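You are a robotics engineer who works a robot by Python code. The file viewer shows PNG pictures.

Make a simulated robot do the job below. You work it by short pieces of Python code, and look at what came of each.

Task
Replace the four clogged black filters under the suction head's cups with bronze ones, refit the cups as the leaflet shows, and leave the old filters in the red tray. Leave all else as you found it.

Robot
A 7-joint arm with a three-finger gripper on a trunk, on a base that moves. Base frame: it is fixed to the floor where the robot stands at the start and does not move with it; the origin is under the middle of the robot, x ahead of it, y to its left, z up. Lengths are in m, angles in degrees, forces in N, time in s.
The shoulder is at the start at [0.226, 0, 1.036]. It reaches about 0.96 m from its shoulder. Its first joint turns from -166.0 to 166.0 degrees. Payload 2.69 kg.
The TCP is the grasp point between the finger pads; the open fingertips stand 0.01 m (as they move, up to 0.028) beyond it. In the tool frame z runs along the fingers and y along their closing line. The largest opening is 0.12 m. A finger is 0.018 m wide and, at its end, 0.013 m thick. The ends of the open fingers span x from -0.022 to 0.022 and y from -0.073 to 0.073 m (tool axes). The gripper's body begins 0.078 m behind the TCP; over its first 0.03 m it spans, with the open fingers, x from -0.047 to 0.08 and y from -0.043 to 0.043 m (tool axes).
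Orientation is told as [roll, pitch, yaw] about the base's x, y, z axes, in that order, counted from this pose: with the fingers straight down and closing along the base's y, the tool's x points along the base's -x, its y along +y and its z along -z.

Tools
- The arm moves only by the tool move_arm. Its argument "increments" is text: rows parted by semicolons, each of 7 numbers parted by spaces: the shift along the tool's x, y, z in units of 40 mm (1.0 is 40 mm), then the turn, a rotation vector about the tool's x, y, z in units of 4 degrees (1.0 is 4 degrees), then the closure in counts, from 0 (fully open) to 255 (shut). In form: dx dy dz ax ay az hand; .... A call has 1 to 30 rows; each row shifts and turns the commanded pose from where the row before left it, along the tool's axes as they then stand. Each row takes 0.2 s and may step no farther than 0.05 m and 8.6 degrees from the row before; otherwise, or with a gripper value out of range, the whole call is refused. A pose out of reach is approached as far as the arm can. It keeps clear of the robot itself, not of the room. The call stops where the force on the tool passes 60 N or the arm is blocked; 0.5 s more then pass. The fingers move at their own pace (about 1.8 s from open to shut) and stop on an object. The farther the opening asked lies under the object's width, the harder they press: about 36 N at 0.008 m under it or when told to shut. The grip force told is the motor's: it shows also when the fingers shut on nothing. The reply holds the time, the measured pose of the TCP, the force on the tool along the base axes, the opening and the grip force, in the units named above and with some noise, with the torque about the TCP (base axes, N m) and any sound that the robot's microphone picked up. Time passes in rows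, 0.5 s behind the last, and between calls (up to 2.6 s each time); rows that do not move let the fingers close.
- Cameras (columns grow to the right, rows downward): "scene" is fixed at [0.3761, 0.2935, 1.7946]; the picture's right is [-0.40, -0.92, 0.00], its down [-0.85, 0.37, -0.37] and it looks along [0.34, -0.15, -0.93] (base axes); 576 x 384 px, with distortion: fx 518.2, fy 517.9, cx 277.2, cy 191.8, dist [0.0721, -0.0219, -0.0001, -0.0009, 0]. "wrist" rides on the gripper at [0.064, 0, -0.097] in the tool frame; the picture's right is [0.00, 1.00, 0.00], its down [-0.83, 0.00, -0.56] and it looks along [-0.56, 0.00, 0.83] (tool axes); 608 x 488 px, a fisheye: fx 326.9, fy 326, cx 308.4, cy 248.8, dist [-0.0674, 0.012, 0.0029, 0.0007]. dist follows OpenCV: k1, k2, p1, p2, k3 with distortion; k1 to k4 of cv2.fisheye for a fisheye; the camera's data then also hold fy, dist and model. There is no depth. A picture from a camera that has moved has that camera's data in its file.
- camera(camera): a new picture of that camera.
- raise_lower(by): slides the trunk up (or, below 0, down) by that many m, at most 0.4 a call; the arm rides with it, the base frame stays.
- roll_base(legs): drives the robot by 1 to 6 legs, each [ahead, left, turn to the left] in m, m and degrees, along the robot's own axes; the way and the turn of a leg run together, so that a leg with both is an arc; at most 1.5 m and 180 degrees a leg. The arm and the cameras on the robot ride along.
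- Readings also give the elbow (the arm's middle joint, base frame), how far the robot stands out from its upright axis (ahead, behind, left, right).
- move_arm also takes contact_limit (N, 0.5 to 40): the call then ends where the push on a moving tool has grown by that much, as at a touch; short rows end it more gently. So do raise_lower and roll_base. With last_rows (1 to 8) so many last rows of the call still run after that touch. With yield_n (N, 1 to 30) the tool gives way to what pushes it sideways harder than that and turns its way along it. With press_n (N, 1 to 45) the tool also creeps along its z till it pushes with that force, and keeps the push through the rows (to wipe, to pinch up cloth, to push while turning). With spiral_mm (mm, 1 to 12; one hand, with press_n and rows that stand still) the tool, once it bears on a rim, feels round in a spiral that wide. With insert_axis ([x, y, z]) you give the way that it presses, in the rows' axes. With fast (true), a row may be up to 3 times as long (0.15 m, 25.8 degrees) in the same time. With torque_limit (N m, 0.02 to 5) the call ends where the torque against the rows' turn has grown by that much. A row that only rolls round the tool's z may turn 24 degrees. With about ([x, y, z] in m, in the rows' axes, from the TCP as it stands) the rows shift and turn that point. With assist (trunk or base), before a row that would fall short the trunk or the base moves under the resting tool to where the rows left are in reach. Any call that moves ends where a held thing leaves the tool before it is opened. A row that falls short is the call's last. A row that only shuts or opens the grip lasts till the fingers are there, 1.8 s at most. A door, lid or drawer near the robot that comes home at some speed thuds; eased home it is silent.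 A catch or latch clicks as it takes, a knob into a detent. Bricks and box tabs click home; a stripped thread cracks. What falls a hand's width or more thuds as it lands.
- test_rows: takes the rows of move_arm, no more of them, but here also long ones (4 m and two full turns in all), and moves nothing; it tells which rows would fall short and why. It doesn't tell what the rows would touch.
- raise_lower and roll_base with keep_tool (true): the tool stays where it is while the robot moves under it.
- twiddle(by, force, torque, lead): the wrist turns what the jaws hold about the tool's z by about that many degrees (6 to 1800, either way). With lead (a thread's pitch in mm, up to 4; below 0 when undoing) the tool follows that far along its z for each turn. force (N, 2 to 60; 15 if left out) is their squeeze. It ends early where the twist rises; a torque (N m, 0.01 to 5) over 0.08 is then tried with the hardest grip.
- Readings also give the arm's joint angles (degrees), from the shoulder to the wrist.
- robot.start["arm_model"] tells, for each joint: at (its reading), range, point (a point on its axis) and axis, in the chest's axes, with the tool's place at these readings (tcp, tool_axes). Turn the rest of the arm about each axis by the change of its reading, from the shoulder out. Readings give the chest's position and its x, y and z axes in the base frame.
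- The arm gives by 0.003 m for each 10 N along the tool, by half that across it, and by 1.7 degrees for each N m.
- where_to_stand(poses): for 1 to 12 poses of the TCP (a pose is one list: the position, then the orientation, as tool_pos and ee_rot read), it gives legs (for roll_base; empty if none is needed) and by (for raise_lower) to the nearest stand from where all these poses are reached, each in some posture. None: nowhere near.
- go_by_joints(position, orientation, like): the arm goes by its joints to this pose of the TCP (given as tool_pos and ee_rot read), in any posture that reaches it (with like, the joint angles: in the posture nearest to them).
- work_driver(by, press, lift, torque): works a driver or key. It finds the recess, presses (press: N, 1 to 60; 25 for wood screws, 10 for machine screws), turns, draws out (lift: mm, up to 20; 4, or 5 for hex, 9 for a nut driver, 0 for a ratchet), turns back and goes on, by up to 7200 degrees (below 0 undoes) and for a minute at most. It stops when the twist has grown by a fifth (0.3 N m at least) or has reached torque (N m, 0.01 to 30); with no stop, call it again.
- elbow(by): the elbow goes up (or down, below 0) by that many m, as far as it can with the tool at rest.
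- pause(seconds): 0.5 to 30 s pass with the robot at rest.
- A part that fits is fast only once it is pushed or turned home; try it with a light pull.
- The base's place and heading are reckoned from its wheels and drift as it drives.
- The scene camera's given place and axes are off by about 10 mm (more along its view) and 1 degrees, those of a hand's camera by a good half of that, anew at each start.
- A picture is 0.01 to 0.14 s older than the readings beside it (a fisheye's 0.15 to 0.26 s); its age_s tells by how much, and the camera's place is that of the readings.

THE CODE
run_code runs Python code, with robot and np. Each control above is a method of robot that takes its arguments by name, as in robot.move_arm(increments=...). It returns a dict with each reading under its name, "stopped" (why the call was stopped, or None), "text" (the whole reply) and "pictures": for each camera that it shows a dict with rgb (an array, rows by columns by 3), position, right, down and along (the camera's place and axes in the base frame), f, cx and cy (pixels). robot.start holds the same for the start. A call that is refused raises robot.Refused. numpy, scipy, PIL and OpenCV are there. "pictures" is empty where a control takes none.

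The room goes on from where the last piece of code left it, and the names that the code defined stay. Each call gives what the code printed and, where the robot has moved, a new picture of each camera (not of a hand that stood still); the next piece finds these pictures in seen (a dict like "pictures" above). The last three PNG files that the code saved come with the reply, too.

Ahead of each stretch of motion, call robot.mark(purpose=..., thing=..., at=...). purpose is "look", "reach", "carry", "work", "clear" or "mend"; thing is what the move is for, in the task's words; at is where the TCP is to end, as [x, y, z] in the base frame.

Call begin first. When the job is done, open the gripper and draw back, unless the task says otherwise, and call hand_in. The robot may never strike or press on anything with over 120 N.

Request:
begin()

```text
The code runs in /workdir/runs/start0.
t: 0.0
tool_pos: [0.4621, 0.362, 1.0665]
ee_rot: [0.0, 0.0, 0.0]
ft_force: [-0.1, 0.0, -0.4]
ft_torque: [-0.01, 0.04, 0.02]
width: 0.1199
grasp_force: 0.0
joint angles: [-111.9, 108.0, 63.3, 102.4, -114.8, -110.5, 0.7]
elbow: [0.1287, 0.3247, 1.1621]
trunk travel left (down, up): [-0.613, 0.0]
robot x, y, heading: [-0.0014, 0.0044, 0.1]
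stands out: [0.508, 0.306, 0.443, 0.306]
chest position: [0.1256, -0.0011, 1.0365]
chest axes: [[1.0, 0.0, 0.0], [0.0, 1.0, 0.0], [0.0, 0.0, 1.0]]
at 0 s; pictures: scene, wrist
```

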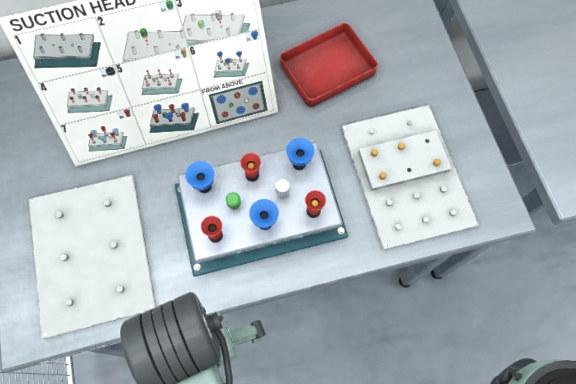

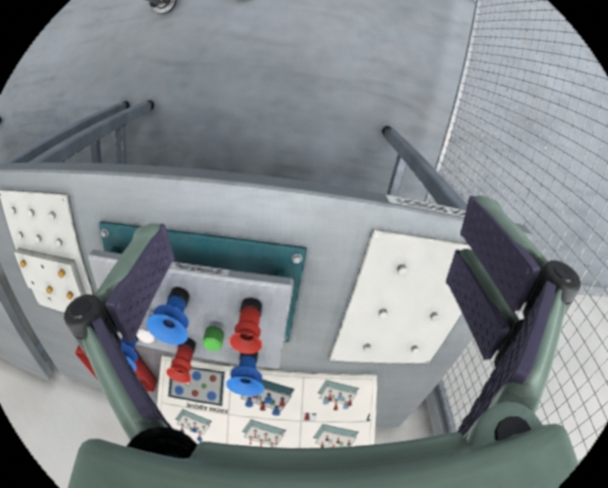

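```python
from PIL import Image
import cv2, os
print(os.getcwd())
S=robot.start
for k,v in S.items():
    if k!='pictures': print(k, v)
for c,p in S['pictures'].items():
    print(c,{k:v for k,v in p.items() if k!='rgb'})
def crop(img,x0,y0,x1,y1,s,name):
    im=Image.fromarray(np.asarray(img)).crop((x0,y0,x1,y1)).resize((int((x1-x0)*s),int((y1-y0)*s)),Image.BICUBIC); im.save(name)
sc=S['pictures']['scene']['rgb']
crop(sc,0,0,290,180,5,'a.png')
crop(sc,160,100,490,290,4.5,'b.png')
crop(S['pictures']['wrist']['rgb'],0,170,460,460,3,'c.png')
```

```text
/workdir/runs/start0
stopped None
text t: 0.0
tool_pos: [0.4621, 0.362, 1.0665]
ee_rot: [0.0, 0.0, 0.0]
ft_force: [-0.1, 0.0, -0.4]
ft_torque: [-0.01, 0.04, 0.02]
width: 0.1199
grasp_force: 0.0
joint angles: [-111.9, 108.0, 63.3, 102.4, -114.8, -110.5, 0.7]
elbow: [0.1287, 0.3247, 1.1621]
trunk travel left (down, up): [-0.613, 0.0]
robot x, y, heading: [-0.0014, 0.0044, 0.1]
stands out: [0.508, 0.306, 0.443, 0.306]
chest position: [0.1256, -0.0011, 1.0365]
chest axes: [[1.0, 0.0, 0.0], [0.0, 1.0, 0.0], [0.0, 0.0, 1.0]]
t 0.0
tool_pos [0.4621, 0.362, 1.0665]
ee_rot [0.0, 0.0, 0.0]
ft_force [-0.1, 0.0, -0.4]
ft_torque [-0.01, 0.04, 0.02]
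width 0.1199
grasp_force 0.0
joint angles [-111.9, 108.0, 63.3, 102.4, -114.8, -110.5, 0.7]
elbow [0.1287, 0.3247, 1.1621]
trunk travel left (down, up) [-0.613, 0.0]
robot x, y, heading [-0.0014, 0.0044, 0.1]
stands out [0.508, 0.306, 0.443, 0.306]
chest position [0.1256, -0.0011, 1.0365]
chest axes [[1.0, 0.0, 0.0], [0.0, 1.0, 0.0], [0.0, 0.0, 1.0]]
arm_model {'at': [-111.91, 107.96, 63.34, 102.36, -114.78, -110.54, 0.68], 'range': [[-164.0, 164.0], [-66.0, 124.0], [-147.0, 147.0], [2.0, 147.0], [-164.0, 164.0], [-115.0, 115.0], [-172.0, 172.0]], 'point': [[0.1, 0.0, 0.1], [0.1, 0.0, 0.0], [0.0617, 0.0953, 0.0333], [0.0033, 0.325, 0.126], [0.1056, 0.3582, 0.1803], [0.3348, 0.361, 0.2662], [0.3348, 0.361, 0.1962]], 'axis': [[0.0, 0.0, -1.0], [0.9278, 0.3731, 0.0], [-0.3549, 0.8826, 0.3083], [0.3135, 0.423, -0.8502], [0.9363, 0.0114, 0.3509], [0.0121, -0.9999, 0.0], [0.0001, 0.0, -1.0]], 'slides': [False, False, False, False, False, False, False], 'tcp': [0.3348, 0.361, 0.0308], 'tool_axes': [[-1.0, -0.0003, -0.0001], [-0.0003, 1.0, 0.0], [0.0001, 0.0, -1.0]]}
scene {'position': array([0.3761, 0.2935, 1.7946]), 'right': array([-0.3977, -0.9175,  0.    ]), 'down': array([-0.8516,  0.3692, -0.372 ]), 'along': array([ 0.3413, -0.148 , -0.9282]), 'f': 518.2, 'cx': 277.2, 'cy': 191.8, 'fy': 517.9, 'dist': array([ 0.0721, -0.0219, -0.0001, -0.0009,  0.    ]), 'model': 'radial', 'age_s': 0.073}
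wrist {'position': array([0.396 , 0.3611, 1.1625]), 'right': array([-4.7e-03,  1.0e+00,  3.0e-04]), 'down': array([0.8312, 0.0038, 0.5559]), 'along': array([ 0.5559,  0.0029, -0.8312]), 'f': 326.9, 'cx': 308.4, 'cy': 248.8, 'fy': 326.0, 'dist': array([-0.0674,  0.012 ,  0.0029,  0.0007]), 'model': 'fisheye', 'age_s': 0.178}
at 0 s; pictures: a.png, b.png, c.png
```

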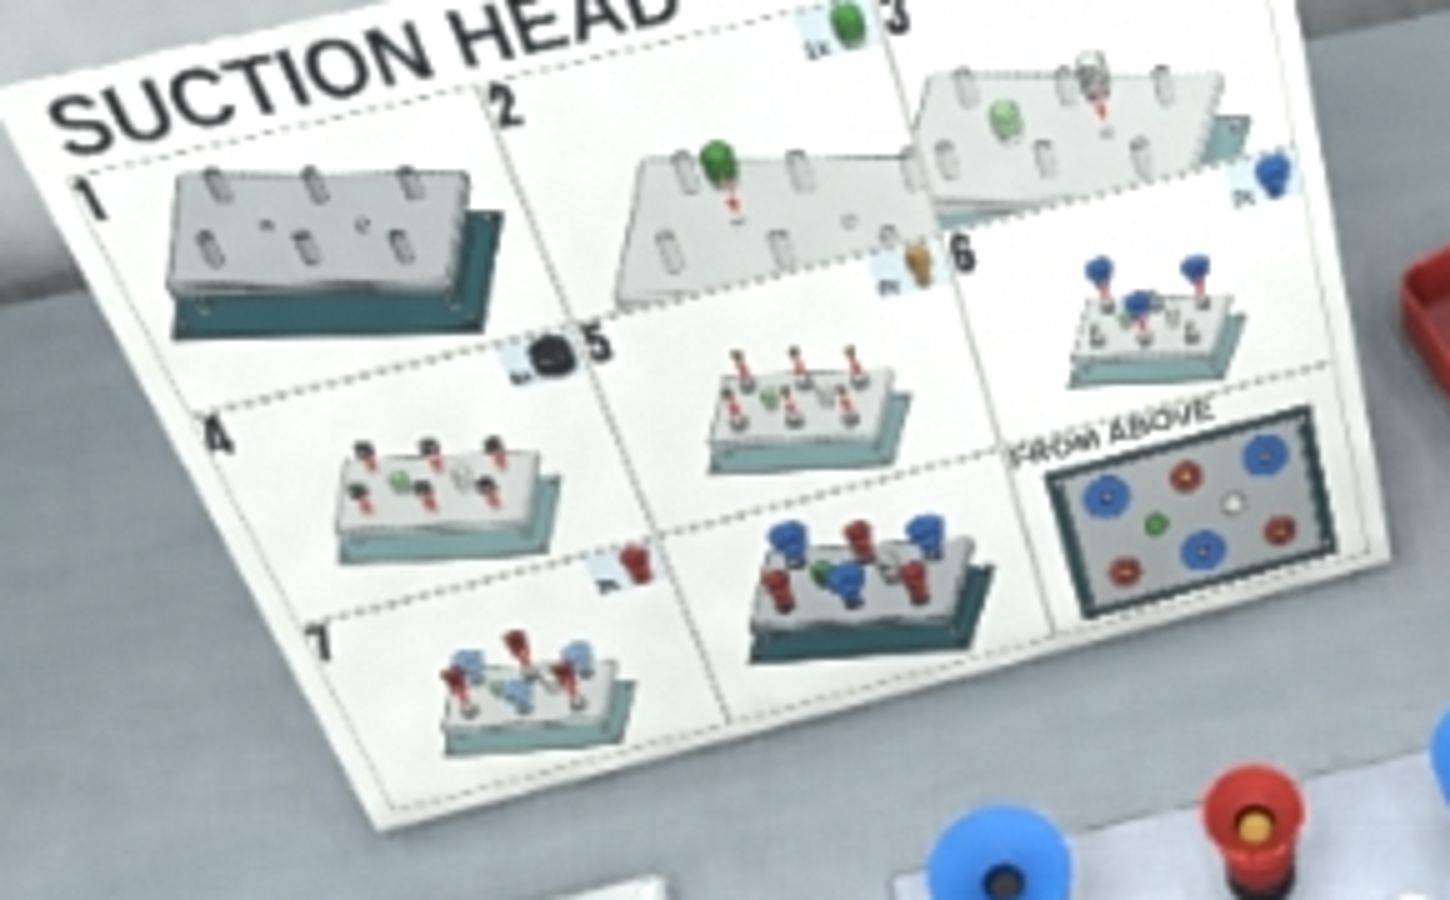

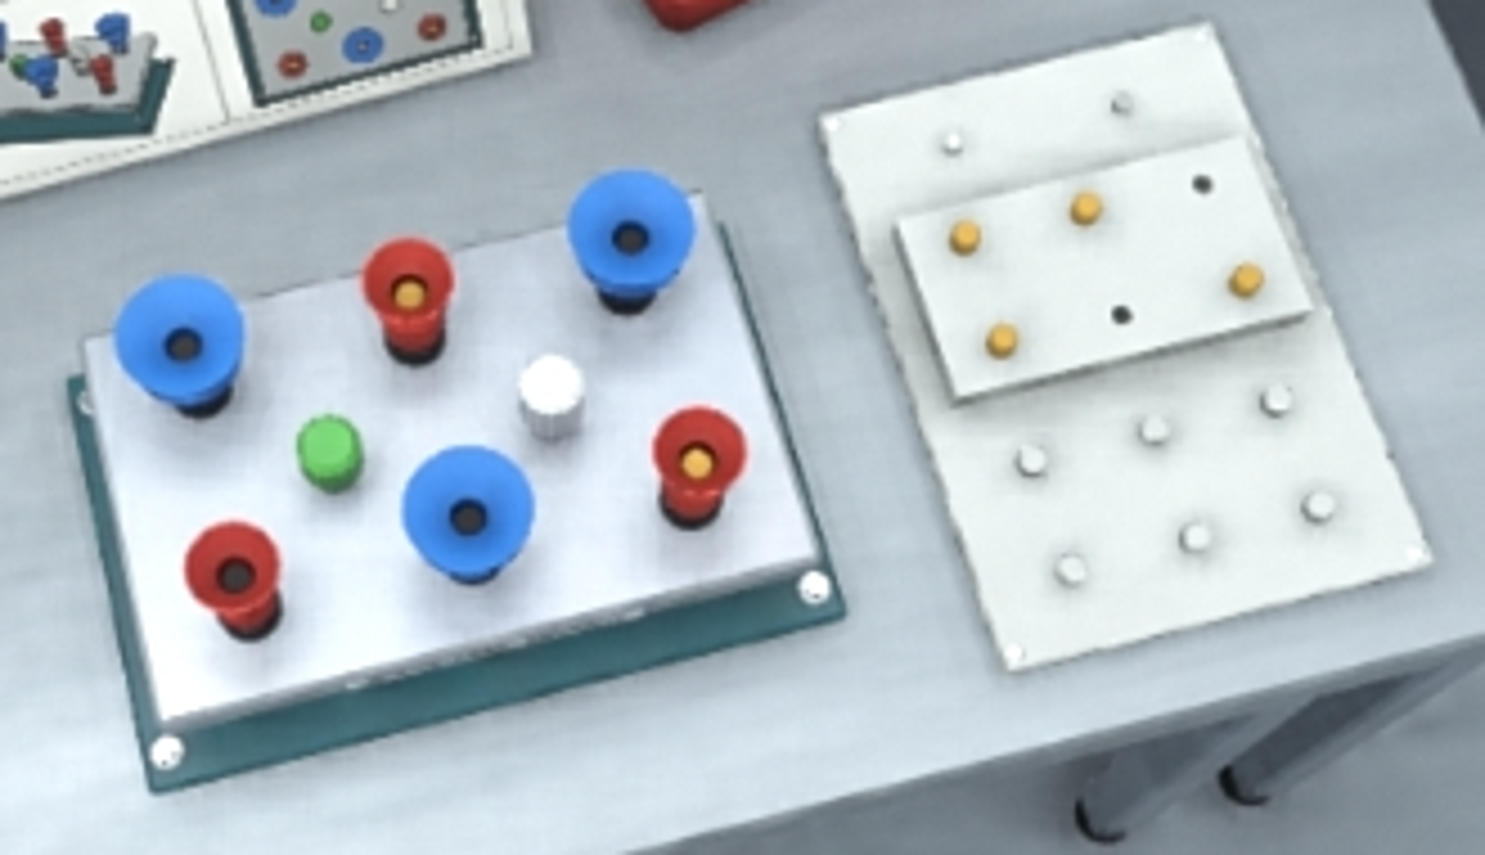

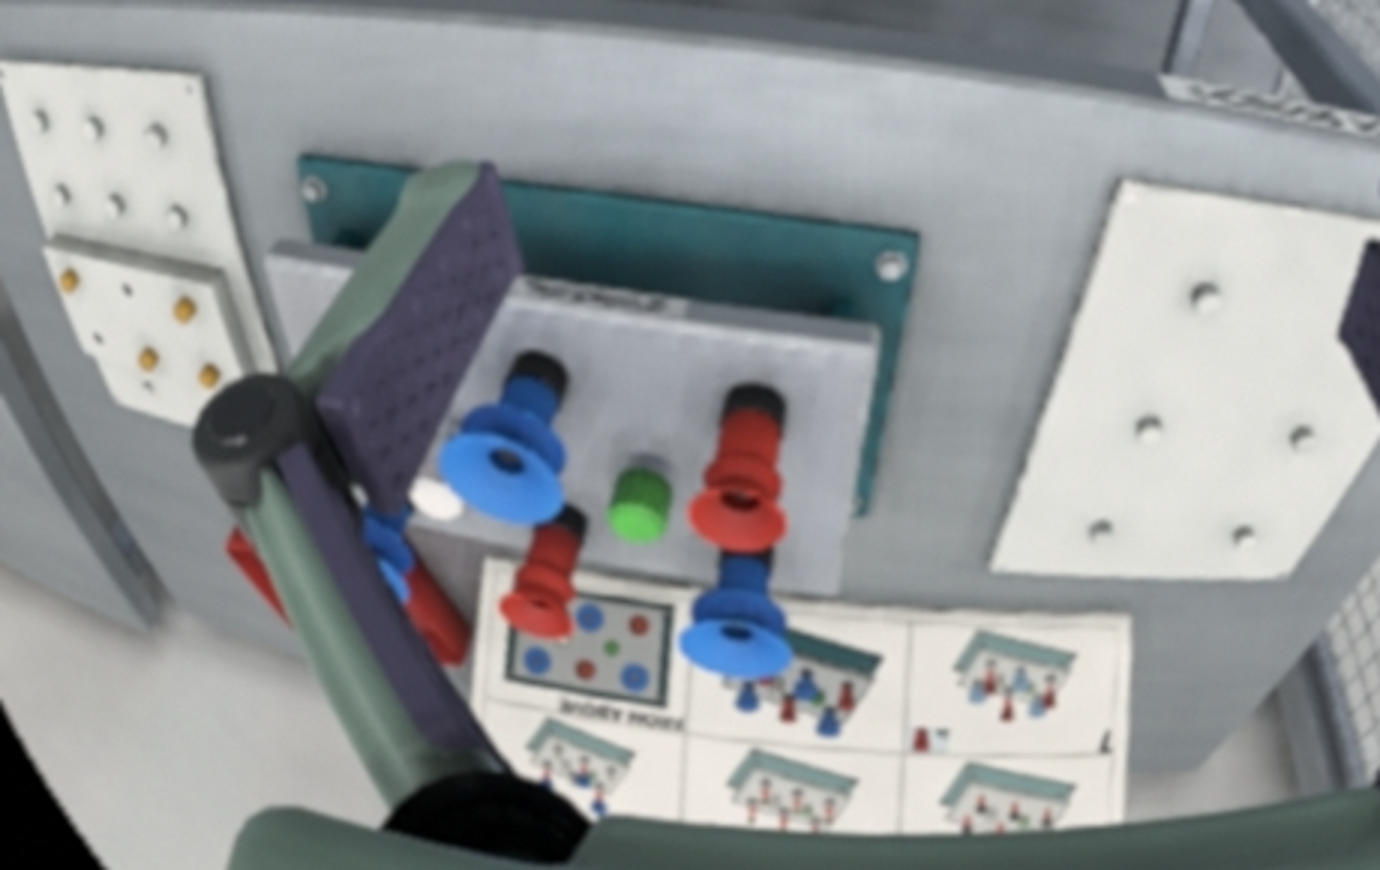

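```python
from scipy.spatial.transform import Rotation as Rot
from scipy.optimize import least_squares
def grab(cam,n=6):
    ims=[];
    for i in range(n):
        r=robot.camera(camera=cam); p=r['pictures'][cam]; ims.append(p['rgb'].astype(float))
    q=dict(p); q['rgb']=np.clip(np.mean(ims,0)+0.5,0,255).astype(np.uint8); q['read']={k:v for k,v in r.items() if k not in('pictures',)}
    return q
def Kof(p): return np.array([[p['f'],0,p['cx']],[0,p['fy'],p['cy']],[0,0,1.]])
def Rof(p):
    R=np.array([p['right'],p['down'],p['along']],float).T
    u,s,vt=np.linalg.svd(R); return u@vt
def rayc(p,uv):
    uv=np.array(uv,float).reshape(-1,1,2)
    if p['model']=='fisheye': n=cv2.fisheye.undistortPoints(uv,Kof(p),np.array(p['dist'],float))
    else: n=cv2.undistortPoints(uv,Kof(p),np.array(p['dist'],float))
    n=n.reshape(-1,2); d=np.c_[n,np.ones(len(n))]; return d/np.linalg.norm(d,axis=1)[:,None]
def ray(p,uv): return (Rof(p)@rayc(p,uv).T).T[0]
def projc(p,Pc):
    Pc=np.array(Pc,float).reshape(-1,3)
    if p['model']=='fisheye':
        r=np.hypot(Pc[:,0],Pc[:,1]); th=np.arctan2(r,Pc[:,2]); k=p['dist']
        td=th*(1+k[0]*th**2+k[1]*th**4+k[2]*th**6+k[3]*th**8); s=td/np.maximum(r,1e-12)
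        return np.c_[p['f']*s*Pc[:,0]+p['cx'],p['fy']*s*Pc[:,1]+p['cy']]
    return cv2.projectPoints(Pc.reshape(-1,1,3),np.zeros(3),np.zeros(3),Kof(p),np.array(p['dist'],float))[0].reshape(-1,2)
def proj(p,P):
    P=np.array(P,float).reshape(-1,3); return projc(p,(P-p['position'])@Rof(p))
def onz(p,uv,z):
    d=ray(p,uv); return p['position']+d*(z-p['position'][2])/d[2]
def tri(obs):
    A=np.zeros((3,3));b=np.zeros(3)
    for p,uv in obs:
        d=ray(p,uv);M=np.eye(3)-np.outer(d,d);A+=M;b+=M@p['position']
    X=np.linalg.solve(A,b)
    return X,[np.round(proj(p,X)[0]-uv,1) for p,uv in obs]
np.set_printoptions(precision=4,suppress=True,linewidth=160)
sc0=grab('scene',10); w0=grab('wrist',10)
print(sc0['read']['text'])
def cs(u,v): return (160+u/4.5-0.5,100+v/4.5-0.5)
def cw(u,v): return (u/3-0.5,170+v/3-0.5)
pairs={'screwFL':((166,752),(891,265)),'screwFR':((815,587),(314,189)),'green':((329,445),(638,520)),'redFL':((232,567),(738,519)),'blueFM':((468,512),(501,478)),'blueBL':((181,338),(736,648)),'redBM':((408,282),(537,614)),
'f1':((1001,339),(184,311)),'f2':((1247,278),(68,282)),'f3':((965,235),(208,378)),'f4':((1086,207),(148,361)),'hole':((1121,315),(127,290)),'plateFL':((163,718),(878,345)),'plateFR':((815,556),(268,255)),'tealFL':((152,792),(918,232))}
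for k,(a,b) in pairs.items(): print(k,tri([(sc0,cs(*a)),(w0,cw(*b))]))
crop(sc0['rgb'],0,0,290,180,5,'a.png')
crop(sc0['rgb'],0,150,200,384,5,'b.png')
crop(w0['rgb'],130,270,300,440,7,'c.png')
```

```text
taken
screwFL (array([0.6658, 0.3441, 0.7819]), [array([-0.7,  0.1]), array([-1. , -0.2])])
screwFR (array([0.6131, 0.0493, 0.799 ]), [array([1.2, 0.9]), array([1.1, 1.5])])
green (array([0.7292, 0.2322, 0.8925]), [array([-0.6, -0. ]), array([-0.8, -0.3])])
redFL (array([0.684 , 0.2887, 0.9254]), [array([-1.,  0.]), array([-1.4, -0.5])])
blueFM (array([0.6675, 0.1944, 0.9272]), [array([-0.4, -0.1]), array([-0.5, -0.3])])
blueBL (array([0.7844, 0.273 , 0.9238]), [array([-1. ,  0.1]), array([-1.2, -0.4])])
redBM (array([0.7706, 0.1778, 0.9244]), [array([-0.4, -0.1]), array([-0.4, -0.2])])
f1 (array([ 0.6791, -0.0734,  0.8244]), [array([1.3, 1. ]), array([1.1, 1.4])])
f2 (array([ 0.6599, -0.1877,  0.8284]), [array([1.5, 1.2]), array([1. , 1.6])])
f3 (array([ 0.7328, -0.0831,  0.8235]), [array([1.3, 0.8]), array([1. , 1.2])])
f4 (array([ 0.723 , -0.14  ,  0.8249]), [array([1.2, 0.8]), array([0.9, 1.1])])
hole (array([ 0.669 , -0.1301,  0.8208]), [array([1.4, 1.1]), array([1. , 1.5])])
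plateFL (array([0.6621, 0.3389, 0.8452]), [array([-1.6,  0.3]), array([-2.4, -0.5])])
plateFR (array([0.6108, 0.0587, 0.8612]), [array([1.1, 0.8]), array([1.1, 1.4])])
tealFL (array([0.6547, 0.3567, 0.7701]), [array([-0.8,  0.2]), array([-1.1, -0.2])])
at 0 s; pictures: a.png, b.png, c.png
```

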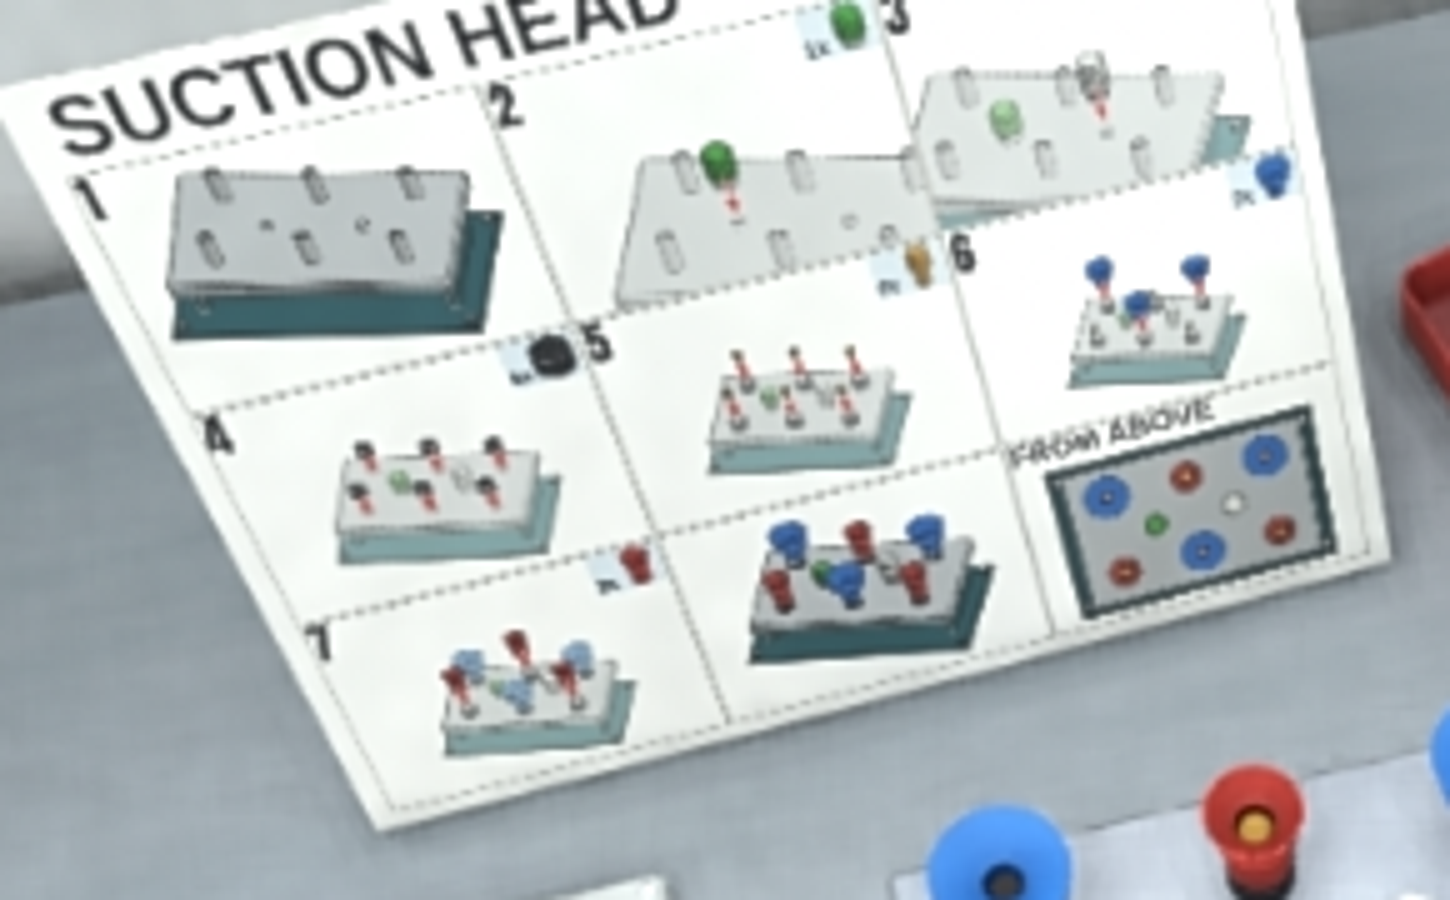

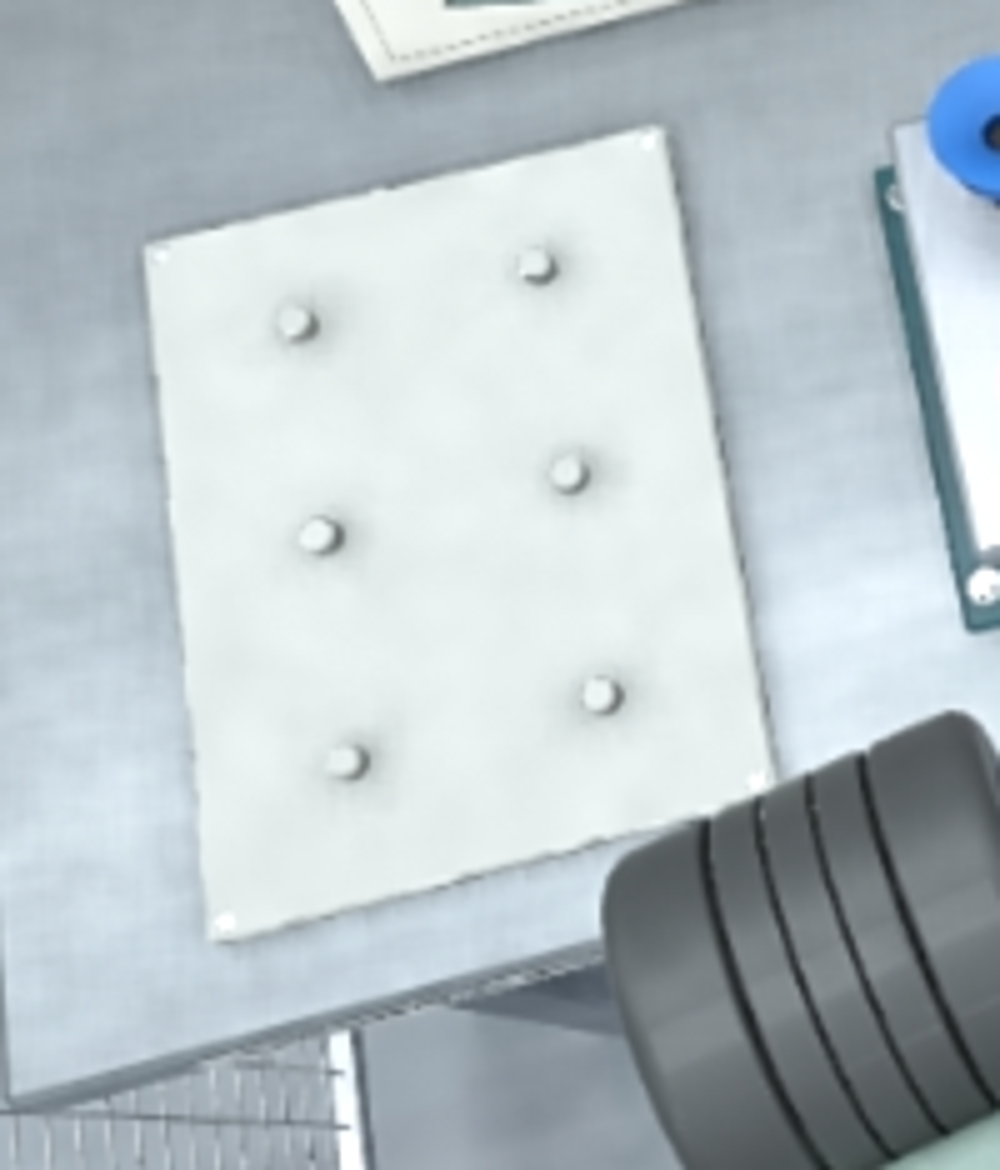

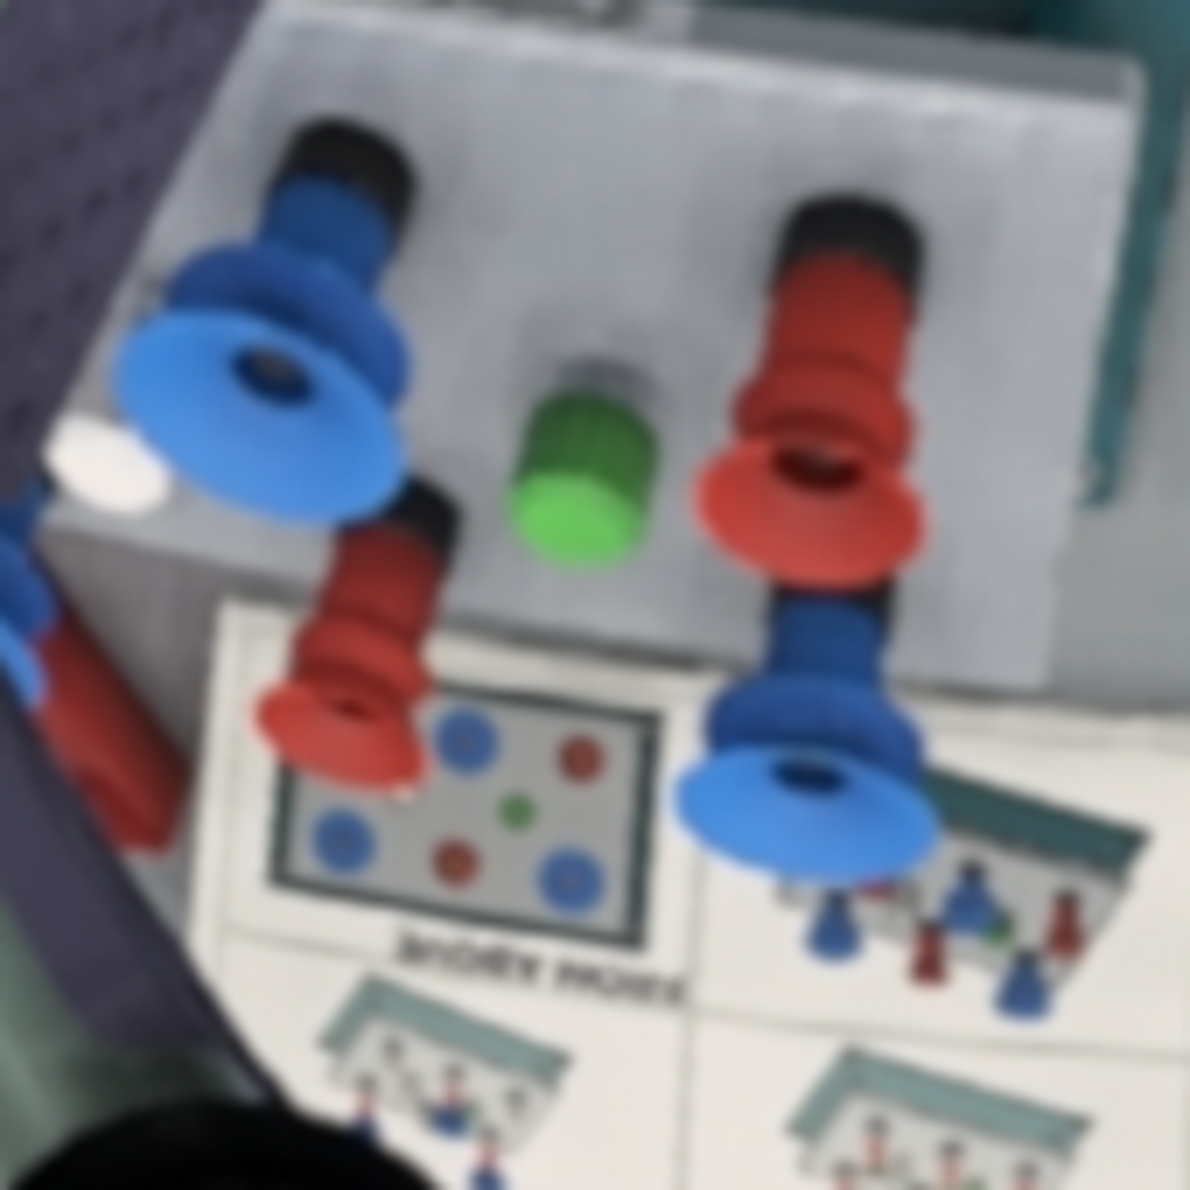

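```python
def cb(u,v): return (u/5-0.5,150+v/5-0.5)
pegs_s={'pBL':(295,323),'pBR':(535,264),'pML':(319,536),'pMR':(568,472),'pFL':(346,762),'pFR':(600,694)}
for k,v in pegs_s.items(): print(k,onz(sc0,cb(*v),0.79))
for k,w in {'pFR':(1207,297),'pMR':(1149,430),'pBR':(1100,531),'pML':(1301,439),'pBL':(1243,538)}.items(): print(k,tri([(sc0,cb(*pegs_s[k])),(w0,cw(*w))]))
print('tray',[onz(sc0,v,0.82) for v in [(281,57),(346,24),(378,65),(311,104)]])
print('table edge',[onz(sc0,v,0.78) for v in [(2,369),(120,338),(300,291),(534,231)]])
print('leaflet low',[onz(sc0,v,0.78) for v in [(76,165),(278,112)]])
print('leaflet',tri([(sc0,(76,165)),(w0,cw(1130,615))]),tri([(sc0,(278,112)),(w0,cw(483,560))]))
print('fence',[onz(w0,v,0) for v in [(476,5),(468,60),(455,115),(440,165)]])
print('legs',[onz(w0,v,0) for v in [(385,130),(151,104),(127,105)]],[onz(sc0,v,0) for v in [(403,283),(435,275)]])
print('BR',onz(sc0,cs(632,230),0.925),'FR',onz(sc0,cs(700,450),0.925))
crop(w0['rgb'],0,0,608,488,2.4,'a.png')
crop(sc0['rgb'],0,0,576,384,2.6,'b.png')
poses=[[0.684,0.289,0.93,0,0,0],[0.784,0.273,0.93,0,0,0],[0.755,0.08,0.93,0,0,0],[0.66,-0.188,0.84,0,0,0],[0.72,0.46,0.85,0,0,0],[0.81,0.45,0.85,0,0,0],[0.74,0.56,0.85,0,0,0],[0.83,0.55,0.85,0,0,0],[0.92,-0.06,0.87,0,0,0]]
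print(robot.where_to_stand(poses=poses))
```

```text
pBL [0.8771 0.5595 0.79  ]
pBR [0.8636 0.4644 0.79  ]
pML [0.7864 0.5733 0.79  ]
pMR [0.7728 0.4777 0.79  ]
pFL [0.6961 0.5862 0.79  ]
pFR [0.6824 0.4918 0.79  ]
pFR (array([0.6805, 0.4961, 0.7909]), [array([-2. ,  1.7]), array([-3.1,  0.8])])
pMR (array([0.7719, 0.4812, 0.7905]), [array([-1.7,  1. ]), array([-2.2,  0.3])])
pBR (array([0.8655, 0.4677, 0.7856]), [array([-1.2,  0.6]), array([-1.4,  0.1])])
pML (array([0.784 , 0.5759, 0.7925]), [array([-1.5,  1.3]), array([-1.9,  0.6])])
pBL (array([0.8757, 0.5624, 0.7909]), [array([-1.4,  1. ]), array([-1.6,  0.4])])
tray [array([1.031 , 0.0002, 0.82  ]), array([ 1.0541, -0.1736,  0.82  ]), array([ 0.9247, -0.1895,  0.82  ]), array([ 0.8936, -0.0108,  0.82  ])]
table edge [array([0.6296, 0.7276, 0.78  ]), array([0.5952, 0.5195, 0.78  ]), array([0.5397, 0.174 , 0.78  ]), array([ 0.4648, -0.3098,  0.78  ])]
leaflet low [array([0.976 , 0.5003, 0.78  ]), array([0.9256, 0.0533, 0.78  ])]
leaflet (array([0.9771, 0.5048, 0.7773]), [array([-1.7,  0.9]), array([-1.8,  0.2])]) (array([0.918 , 0.0548, 0.792 ]), [array([0.7, 0.2]), array([0.7, 0.4])])
fence [array([0.0709, 0.9866, 0.    ]), array([ 0.3188,  0.9581, -0.    ]), array([0.5547, 0.9219, 0.    ]), array([0.77  , 0.8854, 0.    ])]
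legs [array([0.6468, 0.6435, 0.    ]), array([ 0.5075, -0.2405,  0.    ]), array([ 0.4917, -0.3544,  0.    ])] [array([ 0.5498, -0.2573,  0.    ]), array([ 0.531 , -0.3725,  0.    ])]
BR [0.755 0.083 0.925] FR [0.6551 0.0984 0.925 ]
{'stopped': None, 'text': 'legs: [[0.225, 0.15, 0.0]]\nby: 0.0', 'legs': [[0.225, 0.15, 0.0]], 'by': 0.0, 'pictures': {}}
at 0 s; pictures: scene, wrist, a.png, b.png
```

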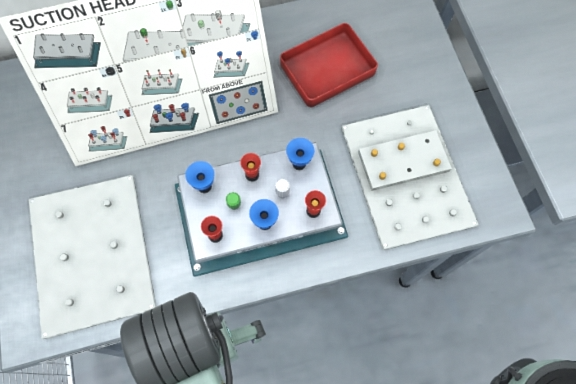

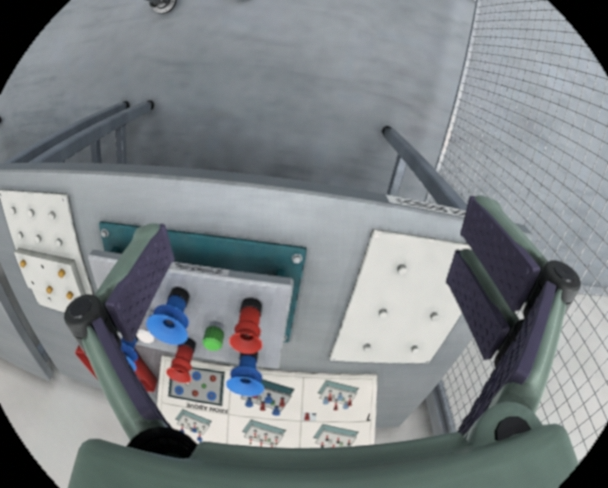

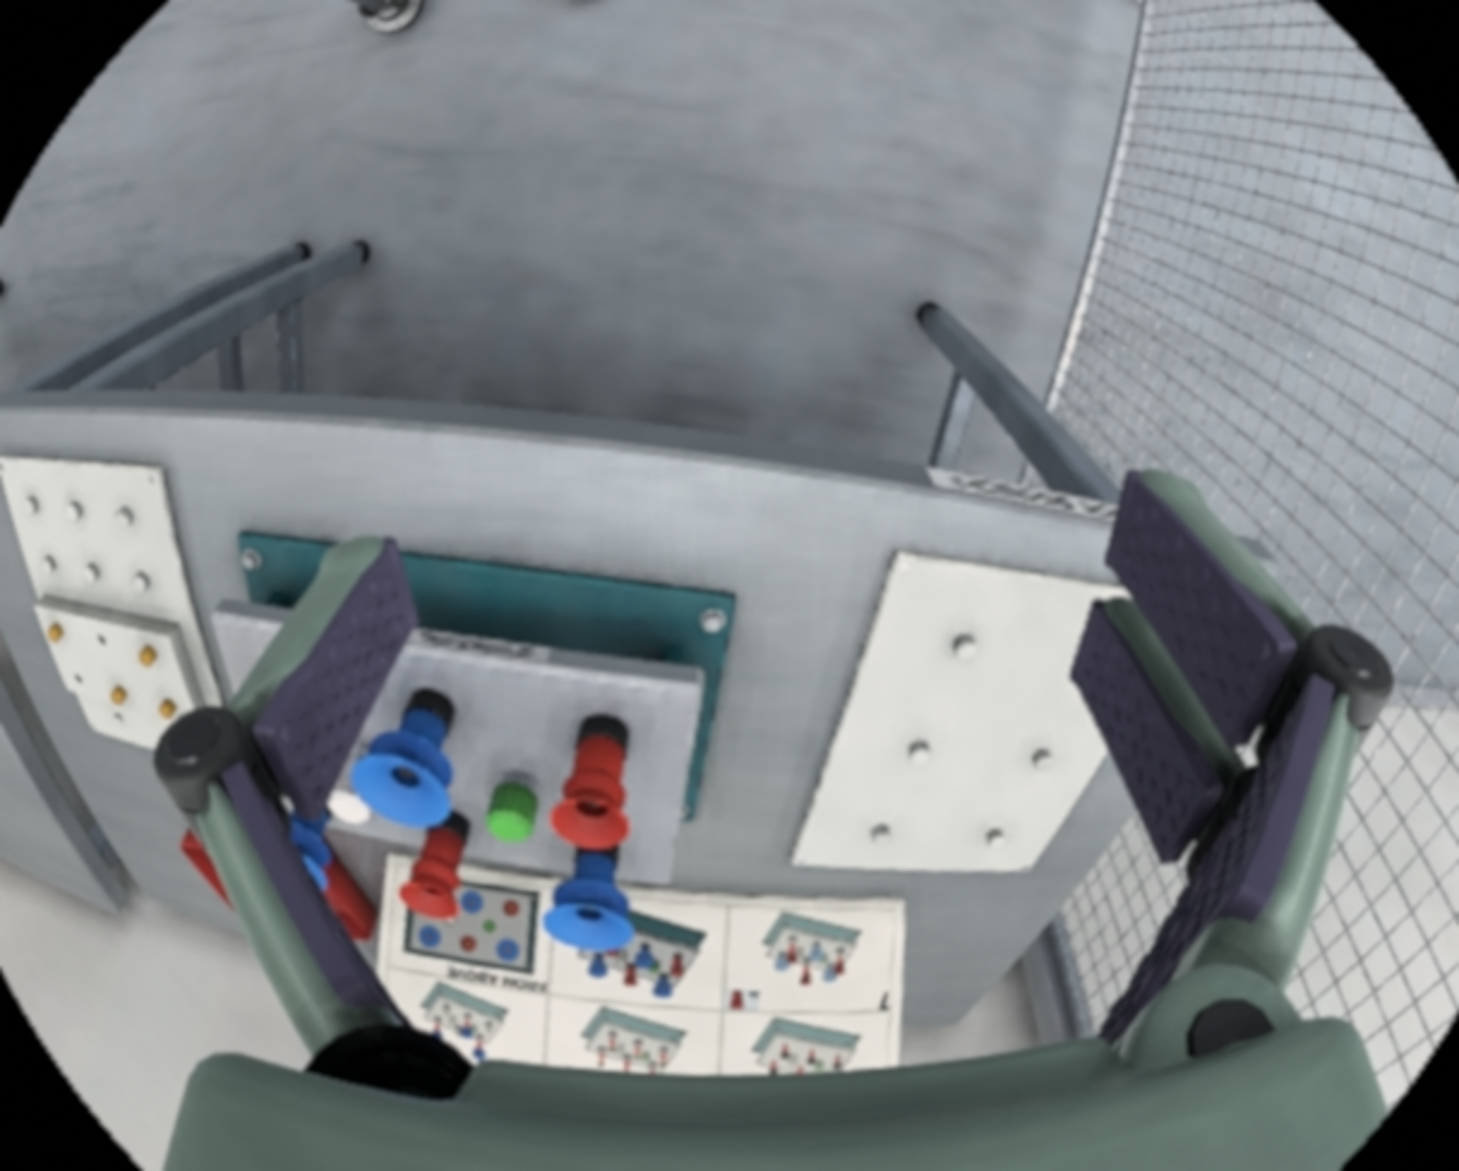

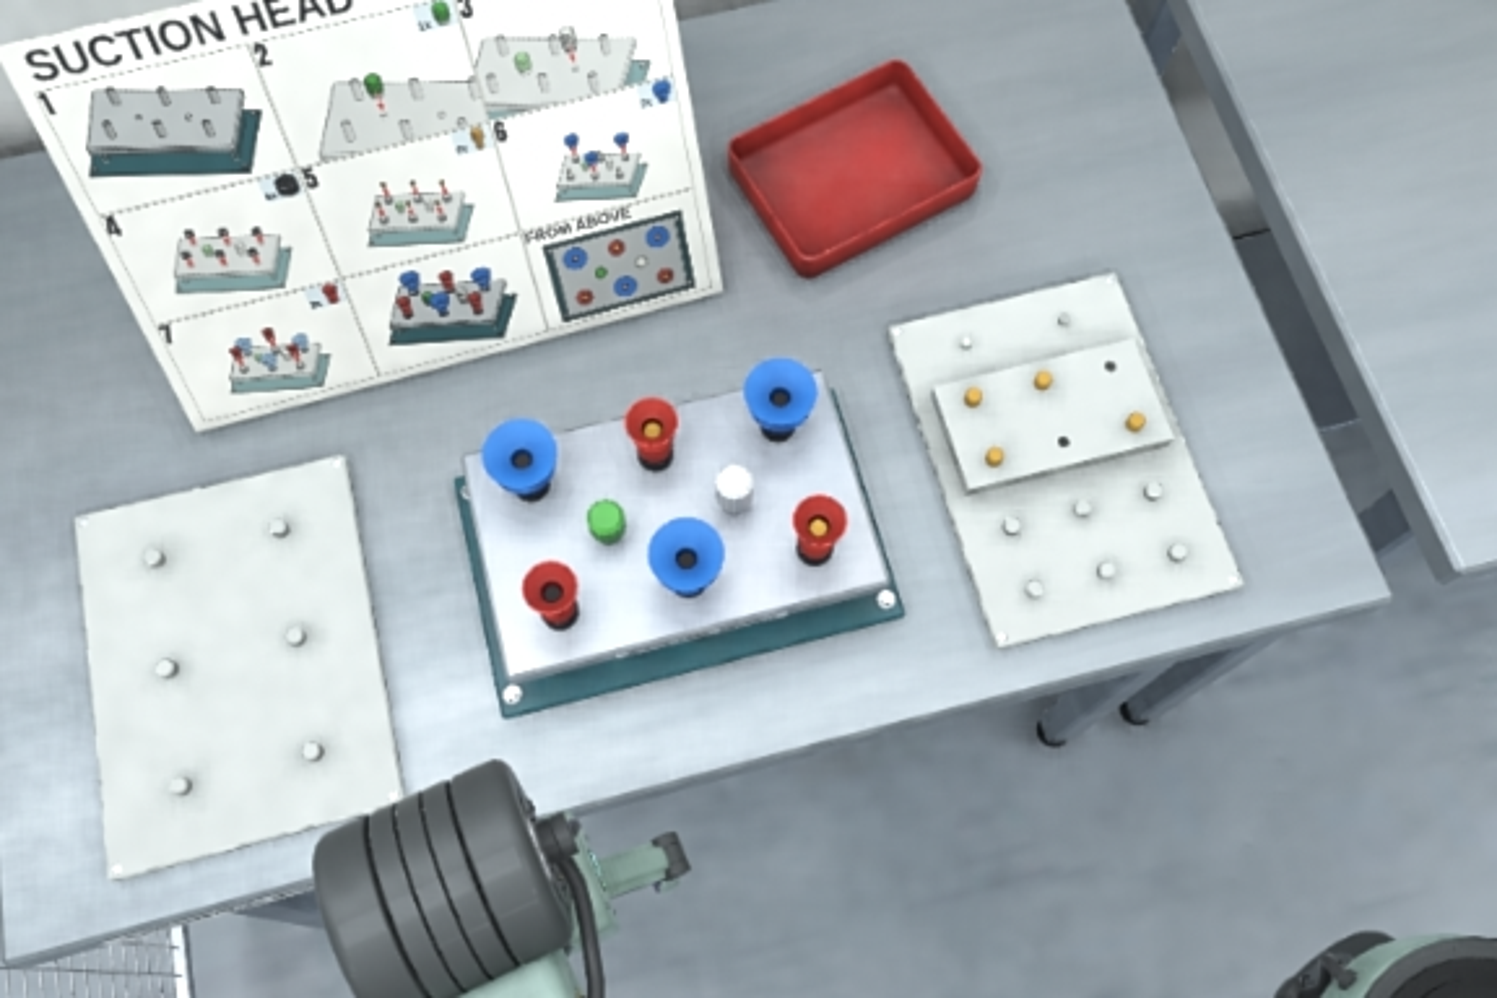

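```python
AM=S['arm_model']; q0=np.array(AM['at']); rng=np.array(AM['range'])
def fk(q):
    R=np.eye(3);t=np.zeros(3);pts=[]
    for i in range(7):
        a=np.array(AM['axis'][i]);a=a/np.linalg.norm(a);p=np.array(AM['point'][i]);Ri=Rot.from_rotvec(a*np.radians(q[i]-q0[i])).as_matrix()
        pts.append(R@p+t)
        t=t+R@(p-Ri@p);R=R@Ri
    return R@np.array(AM['tcp'])+t,R@np.array(AM['tool_axes']).T,pts
R0=np.diag([-1.,1,-1])
def Rtool(rpy): return Rot.from_euler('xyz',rpy,degrees=True).as_matrix()@R0
def ik(P,rpy,chest,qi):
    def f(q):
        p,R,_=fk(q); return np.r_[(p+chest-P)*1000,Rot.from_matrix(R@Rtool(rpy).T).as_rotvec()*300,(q-qi)*0.005]
    s=least_squares(f,np.clip(qi,rng[:,0]+3.1,rng[:,1]-3.1),bounds=(rng[:,0]+3,rng[:,1]-3)); return s.x,np.linalg.norm(s.fun[:6])
T={'FL':[0.684,0.289,0.925],'FLup':[0.684,0.289,1.0],'FM':[0.667,0.194,0.925],'FMup':[0.667,0.194,1.0],'BR':[0.755,0.083,1.0],'tray':[0.96,-0.09,0.82],'trayup':[0.93,-0.06,0.97],'f2':[0.66,-0.188,0.84],'f1':[0.68,-0.073,0.97],'pML':[0.786,0.575,0.84],'pMLup':[0.786,0.575,0.97],'pFL':[0.696,0.586,0.84]}
for b in [(0.12,0.15),(0.16,0.15)]:
    print(b)
    for k,P in T.items():
        q,e=ik(np.array(P),[0,0,0],np.array([0.1256+b[0],b[1],1.0365]),q0); print(k,np.round(q),round(e,1),np.round(fk(q)[2][3]+[0.1256+b[0],b[1],1.0365],2))
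print(robot.where_to_stand(poses=[list(v)+[0,0,0] for v in T.values()]))
```

```text
(0.12, 0.15)
FL [ -89.  106.   77.  127. -110.  -91.  -40.] 0.0 [0.39 0.49 1.14]
FLup [ -91.  114.   70.  121. -121.  -93.  -36.] 0.0 [0.38 0.47 1.2 ]
FM [ -81.  112.   76.  134. -116.  -84.  -55.] 0.0 [0.43 0.47 1.18]
FMup [ -84.  121.   67.  128. -128.  -87.  -49.] 0.0 [0.41 0.45 1.23]
BR [ -55.  121.   78.  112. -123.  -88.  -60.] 0.0 [0.55 0.38 1.23]
tray [ -8.  91.  89.  60. -90. -92. -51.] 0.0 [0.71 0.17 1.04]
trayup [ -14.  105.   85.   66. -102. -101.  -53.] 0.0 [0.69 0.2  1.13]
f2 [  -9.   96.   89.  112.  -96.  -89. -103.] 0.0 [0.7  0.17 1.08]
f1 [ -32.  121.   81.  117. -122.  -84.  -86.] 0.0 [0.62 0.28 1.23]
pML [-82.  92.  87.  75. -91. -94.   6.] 0.0 [0.43 0.5  1.05]
pMLup [ -79.  103.   81.   68.  -99. -103.    9.] 0.0 [0.45 0.49 1.12]
pFL [-96.  92.  86.  90. -92. -94.   6.] 0.0 [0.34 0.51 1.05]
(0.16, 0.15)
FL [ -95.  106.   74.  133. -113.  -90.  -40.] 0.0 [0.39 0.49 1.15]
FLup [ -98.  115.   66.  127. -124.  -92.  -35.] 0.0 [0.37 0.47 1.2 ]
FM [ -87.  115.   72.  140. -119.  -82.  -55.] 0.0 [0.44 0.47 1.2 ]
FMup [ -91.  121.   62.  134. -131.  -86.  -49.] 0.0 [0.41 0.45 1.24]
BR [ -59.  121.   74.  119. -125.  -88.  -64.] 0.0 [0.57 0.39 1.23]
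tray [-14.  91.  88.  72. -91. -92. -59.] 0.0 [0.74 0.2  1.04]
trayup [ -19.  107.   85.   77. -105.  -99.  -60.] 0.0 [0.72 0.23 1.14]
f2 [  -8.   97.   89.  117.  -97.  -88. -109.] 0.0 [0.74 0.16 1.08]
f1 [ -33.  121.   77.  123. -123.  -83.  -91.] 0.0 [0.66 0.29 1.23]
pML [-88.  92.  87.  83. -92. -94.   5.] 0.0 [0.43 0.51 1.05]
pMLup [ -86.  102.   80.   77. -100. -103.    7.] 0.0 [0.44 0.5  1.12]
pFL [-102.   92.   86.   95.  -92.  -94.    7.] 0.0 [0.34 0.51 1.05]
{'stopped': None, 'text': 'legs: [[0.225, 0.15, 0.0]]\nby: -0.1', 'legs': [[0.225, 0.15, 0.0]], 'by': -0.1, 'pictures': {}}
at 0 s; pictures: scene, wrist
```

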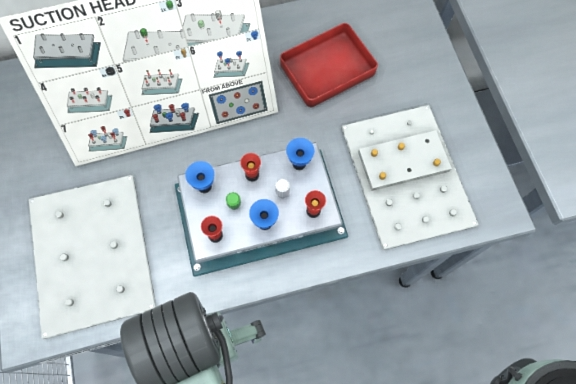

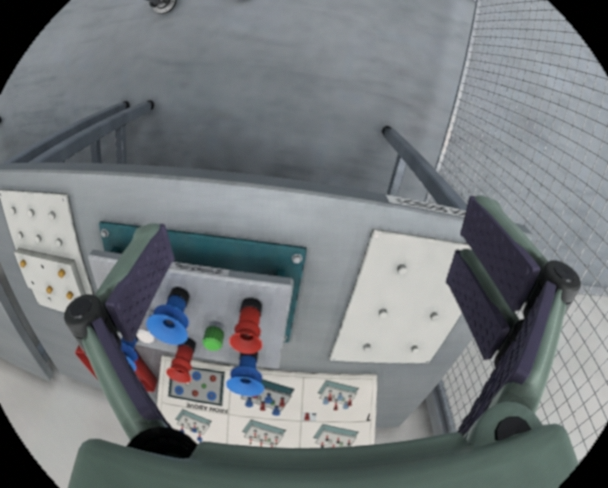

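```python
robot.mark(purpose='reach',thing='red cup, front left',at=[0.592,0.512,1.066])
r=robot.roll_base(legs=[[0.13,0.15,0.0]])
print(r['text'])
V={}
V['w1']=grab('wrist',8); sc1=grab('scene',6)
print({k:v for k,v in V['w1'].items() if k!='rgb'})
crop(V['w1']['rgb'],0,0,608,488,2.4,'a.png')
```

```text
t: 2.0
tool_pos: [0.5911, 0.5103, 1.0677]
ee_rot: [0.0, 0.0, 0.1]
ft_force: [1.2, -0.4, 0.3]
ft_torque: [0.0, 0.01, -0.02]
width: 0.1199
grasp_force: 0.0
joint angles: [-111.9, 108.0, 63.3, 102.4, -114.8, -110.5, 0.7]
elbow: [0.2587, 0.4754, 1.1628]
trunk travel left (down, up): [-0.613, 0.0]
robot x, y, heading: [0.1291, 0.1497, -0.1]
stands out: [0.508, 0.306, 0.443, 0.306]
chest position: [0.2564, 0.1489, 1.0372]
chest axes: [[1.0, 0.0008, -0.0002], [-0.0008, 1.0, -0.0002], [0.0002, 0.0002, 1.0]]
{'position': array([0.5275, 0.5082, 1.1633]), 'right': array([-0.0071,  1.    ,  0.0009]), 'down': array([0.8323, 0.0055, 0.5542]), 'along': array([ 0.5542,  0.0046, -0.8324]), 'f': 326.9, 'cx': 308.4, 'cy': 248.8, 'fy': 326.0, 'dist': array([-0.0674,  0.012 ,  0.0029,  0.0007]), 'model': 'fisheye', 'age_s': 0.161, 'read': {'stopped': None, 'text': 'taken', 'taken': ''}}
at 2 s; pictures: scene, wrist, a.png
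```

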